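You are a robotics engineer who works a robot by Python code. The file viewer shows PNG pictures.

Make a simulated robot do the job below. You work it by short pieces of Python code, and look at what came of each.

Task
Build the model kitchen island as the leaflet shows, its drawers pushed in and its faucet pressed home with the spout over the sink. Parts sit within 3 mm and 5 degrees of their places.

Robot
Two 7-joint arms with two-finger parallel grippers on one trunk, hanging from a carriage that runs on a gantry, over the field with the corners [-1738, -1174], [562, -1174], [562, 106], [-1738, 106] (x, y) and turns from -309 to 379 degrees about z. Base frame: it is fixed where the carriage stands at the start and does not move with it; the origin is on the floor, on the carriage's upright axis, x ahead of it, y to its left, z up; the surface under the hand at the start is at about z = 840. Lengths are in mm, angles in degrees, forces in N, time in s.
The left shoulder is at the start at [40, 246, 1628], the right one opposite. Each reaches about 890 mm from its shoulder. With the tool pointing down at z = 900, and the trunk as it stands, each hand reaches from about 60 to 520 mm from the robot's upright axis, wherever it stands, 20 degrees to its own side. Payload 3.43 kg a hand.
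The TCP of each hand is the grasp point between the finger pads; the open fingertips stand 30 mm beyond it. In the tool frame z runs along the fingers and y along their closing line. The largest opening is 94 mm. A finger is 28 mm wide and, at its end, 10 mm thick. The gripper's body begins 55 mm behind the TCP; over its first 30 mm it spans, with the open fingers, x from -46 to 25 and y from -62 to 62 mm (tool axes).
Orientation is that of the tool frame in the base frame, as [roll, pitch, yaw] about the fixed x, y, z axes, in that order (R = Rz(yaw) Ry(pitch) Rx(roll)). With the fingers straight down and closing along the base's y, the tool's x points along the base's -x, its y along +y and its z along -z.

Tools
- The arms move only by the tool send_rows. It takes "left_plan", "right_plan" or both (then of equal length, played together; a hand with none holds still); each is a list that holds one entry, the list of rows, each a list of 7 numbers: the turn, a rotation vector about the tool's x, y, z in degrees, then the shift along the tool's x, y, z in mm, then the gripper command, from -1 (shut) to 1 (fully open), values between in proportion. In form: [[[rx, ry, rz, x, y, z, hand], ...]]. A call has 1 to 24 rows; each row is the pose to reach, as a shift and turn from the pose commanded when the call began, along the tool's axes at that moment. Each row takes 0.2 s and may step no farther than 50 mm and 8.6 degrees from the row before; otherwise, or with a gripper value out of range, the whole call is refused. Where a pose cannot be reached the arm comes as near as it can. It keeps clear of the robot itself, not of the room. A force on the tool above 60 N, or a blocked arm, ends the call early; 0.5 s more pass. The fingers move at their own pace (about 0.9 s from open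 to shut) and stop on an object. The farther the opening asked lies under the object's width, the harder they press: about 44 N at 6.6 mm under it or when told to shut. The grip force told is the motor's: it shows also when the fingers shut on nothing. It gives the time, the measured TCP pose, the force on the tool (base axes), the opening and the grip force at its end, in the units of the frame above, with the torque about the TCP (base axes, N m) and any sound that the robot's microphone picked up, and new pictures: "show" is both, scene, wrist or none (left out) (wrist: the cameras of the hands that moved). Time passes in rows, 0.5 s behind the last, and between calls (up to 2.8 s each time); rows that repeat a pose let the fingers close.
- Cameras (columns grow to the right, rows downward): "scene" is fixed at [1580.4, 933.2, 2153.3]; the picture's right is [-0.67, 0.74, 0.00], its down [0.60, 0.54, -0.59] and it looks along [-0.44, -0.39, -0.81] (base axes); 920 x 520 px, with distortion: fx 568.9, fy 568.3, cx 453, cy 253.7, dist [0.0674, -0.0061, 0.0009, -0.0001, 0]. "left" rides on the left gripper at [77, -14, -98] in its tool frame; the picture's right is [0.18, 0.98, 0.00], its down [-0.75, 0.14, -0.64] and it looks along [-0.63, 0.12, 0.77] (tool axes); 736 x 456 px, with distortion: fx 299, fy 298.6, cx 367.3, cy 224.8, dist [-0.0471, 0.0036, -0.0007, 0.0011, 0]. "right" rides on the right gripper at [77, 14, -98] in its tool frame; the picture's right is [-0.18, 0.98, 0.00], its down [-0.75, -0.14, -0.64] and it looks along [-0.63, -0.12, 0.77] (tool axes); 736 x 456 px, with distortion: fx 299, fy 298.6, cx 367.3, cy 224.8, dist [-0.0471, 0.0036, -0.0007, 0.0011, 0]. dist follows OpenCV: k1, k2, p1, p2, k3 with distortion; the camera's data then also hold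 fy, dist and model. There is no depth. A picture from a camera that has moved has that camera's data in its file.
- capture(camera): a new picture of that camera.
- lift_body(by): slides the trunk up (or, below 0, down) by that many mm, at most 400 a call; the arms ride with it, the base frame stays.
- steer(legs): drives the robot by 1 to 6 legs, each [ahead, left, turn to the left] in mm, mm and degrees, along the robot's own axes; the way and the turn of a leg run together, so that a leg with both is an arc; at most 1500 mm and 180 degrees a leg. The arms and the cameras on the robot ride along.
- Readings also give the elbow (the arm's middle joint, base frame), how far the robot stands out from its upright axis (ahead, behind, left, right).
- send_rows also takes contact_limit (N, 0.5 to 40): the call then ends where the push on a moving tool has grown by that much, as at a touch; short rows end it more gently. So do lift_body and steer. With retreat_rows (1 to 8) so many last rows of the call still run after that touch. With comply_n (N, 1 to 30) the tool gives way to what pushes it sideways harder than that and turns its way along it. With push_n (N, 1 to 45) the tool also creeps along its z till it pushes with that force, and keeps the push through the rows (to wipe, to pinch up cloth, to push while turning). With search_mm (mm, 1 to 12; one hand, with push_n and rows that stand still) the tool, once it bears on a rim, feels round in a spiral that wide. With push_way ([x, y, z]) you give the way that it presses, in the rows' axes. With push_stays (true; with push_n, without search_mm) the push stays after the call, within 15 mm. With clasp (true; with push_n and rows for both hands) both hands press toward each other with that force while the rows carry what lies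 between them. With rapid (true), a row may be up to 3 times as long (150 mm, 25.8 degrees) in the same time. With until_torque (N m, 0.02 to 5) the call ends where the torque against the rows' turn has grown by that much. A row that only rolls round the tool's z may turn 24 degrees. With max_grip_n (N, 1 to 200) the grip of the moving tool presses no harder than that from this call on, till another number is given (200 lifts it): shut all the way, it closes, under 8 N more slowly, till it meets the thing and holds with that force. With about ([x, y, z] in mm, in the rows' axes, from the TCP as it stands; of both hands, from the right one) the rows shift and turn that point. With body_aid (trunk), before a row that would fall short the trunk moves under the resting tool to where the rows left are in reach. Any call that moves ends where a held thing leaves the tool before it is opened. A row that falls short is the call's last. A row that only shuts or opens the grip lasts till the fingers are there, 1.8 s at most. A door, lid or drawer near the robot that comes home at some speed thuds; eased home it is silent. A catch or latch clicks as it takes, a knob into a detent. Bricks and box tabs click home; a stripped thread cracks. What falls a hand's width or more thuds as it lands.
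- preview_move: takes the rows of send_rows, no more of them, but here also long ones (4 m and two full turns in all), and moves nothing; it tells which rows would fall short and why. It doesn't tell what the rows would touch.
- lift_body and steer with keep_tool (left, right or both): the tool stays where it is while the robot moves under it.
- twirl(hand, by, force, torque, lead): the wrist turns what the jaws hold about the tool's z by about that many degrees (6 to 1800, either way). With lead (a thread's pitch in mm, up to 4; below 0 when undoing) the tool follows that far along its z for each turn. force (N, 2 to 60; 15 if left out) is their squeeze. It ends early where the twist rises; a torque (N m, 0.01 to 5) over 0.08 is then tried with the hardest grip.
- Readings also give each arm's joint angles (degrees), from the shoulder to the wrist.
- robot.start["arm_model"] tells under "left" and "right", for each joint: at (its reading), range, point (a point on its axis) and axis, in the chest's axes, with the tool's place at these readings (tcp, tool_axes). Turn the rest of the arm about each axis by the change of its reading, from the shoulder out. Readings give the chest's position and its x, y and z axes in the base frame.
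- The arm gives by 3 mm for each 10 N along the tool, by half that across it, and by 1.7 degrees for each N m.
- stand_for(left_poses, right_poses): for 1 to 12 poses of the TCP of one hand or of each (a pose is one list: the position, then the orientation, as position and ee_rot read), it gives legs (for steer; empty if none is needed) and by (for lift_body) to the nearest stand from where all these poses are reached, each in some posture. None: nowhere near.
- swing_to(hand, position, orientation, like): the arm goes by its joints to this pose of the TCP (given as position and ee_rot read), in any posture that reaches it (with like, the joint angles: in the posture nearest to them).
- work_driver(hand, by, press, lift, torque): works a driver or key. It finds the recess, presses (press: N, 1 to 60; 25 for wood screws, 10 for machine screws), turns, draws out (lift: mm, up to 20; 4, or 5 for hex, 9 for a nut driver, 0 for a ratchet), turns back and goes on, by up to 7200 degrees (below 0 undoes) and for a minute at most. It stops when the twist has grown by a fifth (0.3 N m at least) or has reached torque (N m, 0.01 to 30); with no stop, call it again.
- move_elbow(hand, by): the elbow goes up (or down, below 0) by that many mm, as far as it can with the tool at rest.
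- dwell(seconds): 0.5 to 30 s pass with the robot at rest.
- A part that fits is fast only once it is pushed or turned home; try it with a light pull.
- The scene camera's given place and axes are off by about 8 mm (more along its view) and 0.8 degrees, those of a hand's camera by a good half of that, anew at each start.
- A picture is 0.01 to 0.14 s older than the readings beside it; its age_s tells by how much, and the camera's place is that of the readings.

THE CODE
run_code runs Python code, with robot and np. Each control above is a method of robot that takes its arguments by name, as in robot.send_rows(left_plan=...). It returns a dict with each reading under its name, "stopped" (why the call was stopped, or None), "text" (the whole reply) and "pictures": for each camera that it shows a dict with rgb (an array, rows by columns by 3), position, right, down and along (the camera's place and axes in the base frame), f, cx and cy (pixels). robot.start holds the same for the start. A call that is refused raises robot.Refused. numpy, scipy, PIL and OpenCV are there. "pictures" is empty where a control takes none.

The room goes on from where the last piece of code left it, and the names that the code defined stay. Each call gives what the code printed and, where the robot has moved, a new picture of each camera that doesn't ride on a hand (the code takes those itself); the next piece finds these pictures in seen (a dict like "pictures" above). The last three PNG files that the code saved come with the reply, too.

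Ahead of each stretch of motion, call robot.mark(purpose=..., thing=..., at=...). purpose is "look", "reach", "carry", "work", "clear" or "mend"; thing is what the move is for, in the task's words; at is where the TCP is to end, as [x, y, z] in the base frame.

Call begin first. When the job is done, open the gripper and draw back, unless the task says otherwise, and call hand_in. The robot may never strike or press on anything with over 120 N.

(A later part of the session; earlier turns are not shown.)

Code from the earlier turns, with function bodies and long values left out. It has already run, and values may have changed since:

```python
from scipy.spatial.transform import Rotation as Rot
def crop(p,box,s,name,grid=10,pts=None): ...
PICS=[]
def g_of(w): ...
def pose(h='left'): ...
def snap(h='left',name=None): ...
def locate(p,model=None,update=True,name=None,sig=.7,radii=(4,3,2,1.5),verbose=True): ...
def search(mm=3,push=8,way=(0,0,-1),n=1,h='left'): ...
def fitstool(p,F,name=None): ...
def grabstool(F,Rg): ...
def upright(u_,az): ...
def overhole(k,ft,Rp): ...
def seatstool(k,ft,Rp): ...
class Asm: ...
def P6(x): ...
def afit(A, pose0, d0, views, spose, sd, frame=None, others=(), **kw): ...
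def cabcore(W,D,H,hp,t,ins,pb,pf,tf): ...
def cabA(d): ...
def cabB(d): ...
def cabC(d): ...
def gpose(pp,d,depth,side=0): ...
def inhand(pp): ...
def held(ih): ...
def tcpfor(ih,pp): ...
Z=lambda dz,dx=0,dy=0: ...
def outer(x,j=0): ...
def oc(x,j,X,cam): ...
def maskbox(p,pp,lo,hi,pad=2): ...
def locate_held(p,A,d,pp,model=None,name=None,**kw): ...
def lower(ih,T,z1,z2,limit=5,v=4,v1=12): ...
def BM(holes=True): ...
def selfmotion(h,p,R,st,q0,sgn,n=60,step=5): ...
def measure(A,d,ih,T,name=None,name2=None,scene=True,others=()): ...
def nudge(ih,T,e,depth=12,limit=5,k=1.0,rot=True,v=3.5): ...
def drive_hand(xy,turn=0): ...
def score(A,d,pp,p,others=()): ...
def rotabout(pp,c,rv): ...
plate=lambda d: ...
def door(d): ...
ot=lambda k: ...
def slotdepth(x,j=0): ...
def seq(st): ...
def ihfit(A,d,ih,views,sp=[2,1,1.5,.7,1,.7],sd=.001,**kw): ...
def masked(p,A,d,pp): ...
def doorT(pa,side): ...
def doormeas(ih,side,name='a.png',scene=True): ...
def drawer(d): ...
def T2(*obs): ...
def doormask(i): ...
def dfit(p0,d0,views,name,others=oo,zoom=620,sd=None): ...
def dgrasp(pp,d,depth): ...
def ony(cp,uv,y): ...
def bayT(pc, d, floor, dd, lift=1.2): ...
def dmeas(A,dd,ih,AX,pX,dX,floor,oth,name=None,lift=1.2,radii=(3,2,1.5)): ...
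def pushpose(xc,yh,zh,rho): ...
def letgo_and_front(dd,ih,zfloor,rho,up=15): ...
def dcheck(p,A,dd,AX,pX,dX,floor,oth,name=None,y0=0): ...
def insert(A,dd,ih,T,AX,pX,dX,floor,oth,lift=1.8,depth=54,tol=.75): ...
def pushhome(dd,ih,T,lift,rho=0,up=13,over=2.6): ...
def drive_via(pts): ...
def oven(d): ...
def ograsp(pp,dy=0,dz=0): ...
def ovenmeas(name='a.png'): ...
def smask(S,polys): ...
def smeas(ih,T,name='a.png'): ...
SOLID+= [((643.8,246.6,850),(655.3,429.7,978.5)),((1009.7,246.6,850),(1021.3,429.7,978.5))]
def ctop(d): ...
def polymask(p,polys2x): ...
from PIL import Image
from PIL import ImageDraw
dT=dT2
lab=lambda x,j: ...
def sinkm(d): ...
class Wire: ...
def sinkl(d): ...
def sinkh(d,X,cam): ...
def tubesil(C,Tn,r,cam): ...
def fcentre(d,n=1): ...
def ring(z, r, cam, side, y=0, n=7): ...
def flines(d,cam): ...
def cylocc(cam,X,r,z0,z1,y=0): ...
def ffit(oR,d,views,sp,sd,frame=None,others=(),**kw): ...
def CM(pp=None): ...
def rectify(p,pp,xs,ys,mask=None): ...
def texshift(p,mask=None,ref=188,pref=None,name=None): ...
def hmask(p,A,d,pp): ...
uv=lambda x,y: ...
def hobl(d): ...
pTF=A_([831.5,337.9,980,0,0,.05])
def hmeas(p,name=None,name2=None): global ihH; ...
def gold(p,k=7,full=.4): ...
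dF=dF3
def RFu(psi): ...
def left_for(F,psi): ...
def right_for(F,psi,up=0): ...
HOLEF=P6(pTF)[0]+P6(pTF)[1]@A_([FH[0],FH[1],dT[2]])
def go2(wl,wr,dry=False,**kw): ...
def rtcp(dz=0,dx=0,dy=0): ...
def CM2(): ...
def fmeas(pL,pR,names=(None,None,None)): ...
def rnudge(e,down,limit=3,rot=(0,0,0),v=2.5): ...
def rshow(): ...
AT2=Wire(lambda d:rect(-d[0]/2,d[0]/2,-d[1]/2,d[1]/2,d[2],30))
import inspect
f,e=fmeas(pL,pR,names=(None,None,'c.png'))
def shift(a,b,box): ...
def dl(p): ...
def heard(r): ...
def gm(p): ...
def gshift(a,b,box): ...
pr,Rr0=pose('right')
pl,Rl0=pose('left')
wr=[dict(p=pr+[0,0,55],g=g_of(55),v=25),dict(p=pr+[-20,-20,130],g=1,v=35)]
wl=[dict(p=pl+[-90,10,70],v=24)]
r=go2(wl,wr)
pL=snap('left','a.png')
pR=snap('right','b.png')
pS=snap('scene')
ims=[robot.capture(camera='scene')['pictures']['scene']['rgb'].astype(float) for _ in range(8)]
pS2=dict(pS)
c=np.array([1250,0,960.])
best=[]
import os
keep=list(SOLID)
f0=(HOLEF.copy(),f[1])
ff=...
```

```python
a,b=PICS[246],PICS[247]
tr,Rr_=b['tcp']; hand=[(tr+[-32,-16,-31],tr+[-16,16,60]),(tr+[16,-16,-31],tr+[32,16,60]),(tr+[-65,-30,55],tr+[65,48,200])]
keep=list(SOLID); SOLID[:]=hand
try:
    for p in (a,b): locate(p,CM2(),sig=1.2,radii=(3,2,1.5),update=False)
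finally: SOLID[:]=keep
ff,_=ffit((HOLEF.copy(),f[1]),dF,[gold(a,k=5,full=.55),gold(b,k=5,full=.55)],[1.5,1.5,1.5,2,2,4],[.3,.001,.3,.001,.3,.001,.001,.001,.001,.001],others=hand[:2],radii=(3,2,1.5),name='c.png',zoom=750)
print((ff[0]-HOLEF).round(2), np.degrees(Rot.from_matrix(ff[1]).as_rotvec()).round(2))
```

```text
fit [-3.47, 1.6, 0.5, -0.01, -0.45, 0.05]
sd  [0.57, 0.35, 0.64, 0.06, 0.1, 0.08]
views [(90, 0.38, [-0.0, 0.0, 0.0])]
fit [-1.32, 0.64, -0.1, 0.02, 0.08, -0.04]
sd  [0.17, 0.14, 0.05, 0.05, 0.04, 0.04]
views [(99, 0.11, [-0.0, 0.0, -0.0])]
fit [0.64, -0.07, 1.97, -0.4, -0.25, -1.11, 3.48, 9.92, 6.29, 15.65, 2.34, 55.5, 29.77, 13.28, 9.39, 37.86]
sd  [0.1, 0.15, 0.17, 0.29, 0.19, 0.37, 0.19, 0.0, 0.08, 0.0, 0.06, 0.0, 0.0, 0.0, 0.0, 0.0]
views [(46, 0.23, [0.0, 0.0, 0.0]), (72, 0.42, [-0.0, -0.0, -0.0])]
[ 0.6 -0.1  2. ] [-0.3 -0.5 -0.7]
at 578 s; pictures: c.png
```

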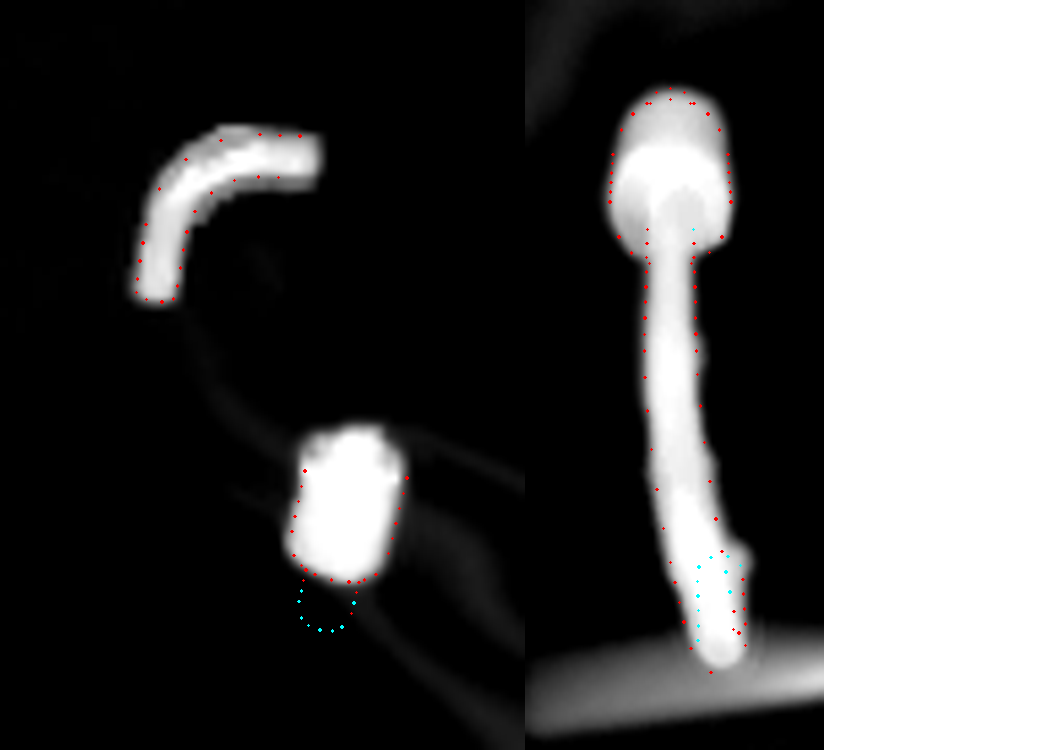

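```python
for i in range(212,247):
    p=PICS[i]
    if p['cam']=='left': print(i,np.round(p['tcp'][0],1),round(p['w'],1))
def tile(ids,box,s,name):
    W=Image.new('RGB',((box[2]-box[0])*s*min(len(ids),4),(box[3]-box[1])*s*((len(ids)+3)//4)))
    for k,i in enumerate(ids):
        crop(PICS[i],box,s,'l.png',grid=5); im=Image.open('l.png'); ImageDraw.Draw(im).text((40,30),str(i),fill=(0,0,255)); W.paste(im,((k%4)*im.width,(k//4)*im.height))
    W.save(name)
ids=[i for i in range(212,247) if PICS[i]['cam']=='left' and np.linalg.norm(PICS[i]['tcp'][0]-PICS[246]['tcp'][0])<4]
print(ids); tile(ids[:3]+[232,234,238,242,246],(366,196,394,228),13,'a.png')
```

```text
214 [ 837.6  375.3 1106.2] 5.5
216 [ 837.7  375.  1105.9] 5.5
218 [ 837.8  375.1 1106. ] 11.4
220 [ 693.7  416.9 1098.1] 93.8
222 [ 694.8  416.4 1097.9] 93.8
224 [ 697.1  415.5 1098.8] 93.8
226 [ 693.4  417.3 1100.4] 93.8
227 [ 693.5  417.2 1100.3] 93.8
228 [ 693.   417.1 1099.9] 93.8
229 [ 694.   417.  1097.9] 93.8
232 [ 694.4  416.8 1097.7] 93.8
234 [ 694.   416.4 1097.2] 93.8
236 [ 693.   417.2 1099.9] 93.8
238 [ 693.3  417.8 1099.9] 93.8
240 [ 692.8  418.1 1100.2] 93.8
242 [ 692.8  418.1 1100.1] 93.8
244 [ 692.8  417.8 1100. ] 93.8
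245 [ 693.   418.  1100.1] 93.8
246 [ 696.2  416.5 1099.6] 93.8
[220, 222, 224, 226, 227, 228, 229, 232, 234, 236, 238, 240, 242, 244, 245, 246]
at 578 s; pictures: l.png, a.png
```

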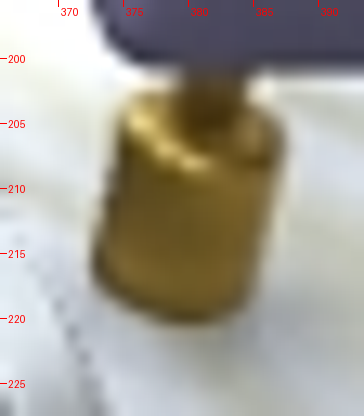

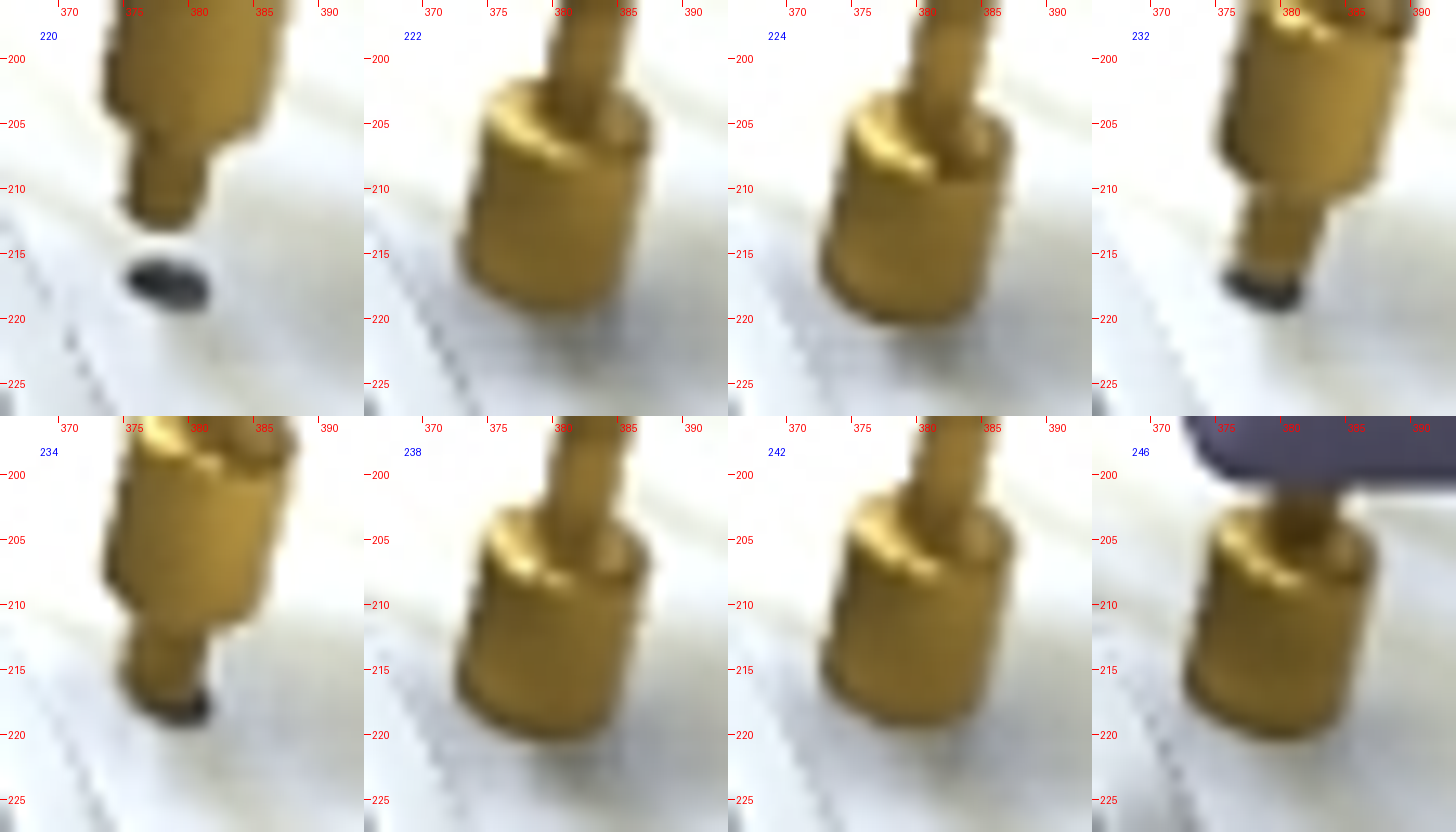

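Request:
hand_in()

```text
Handed in.
```

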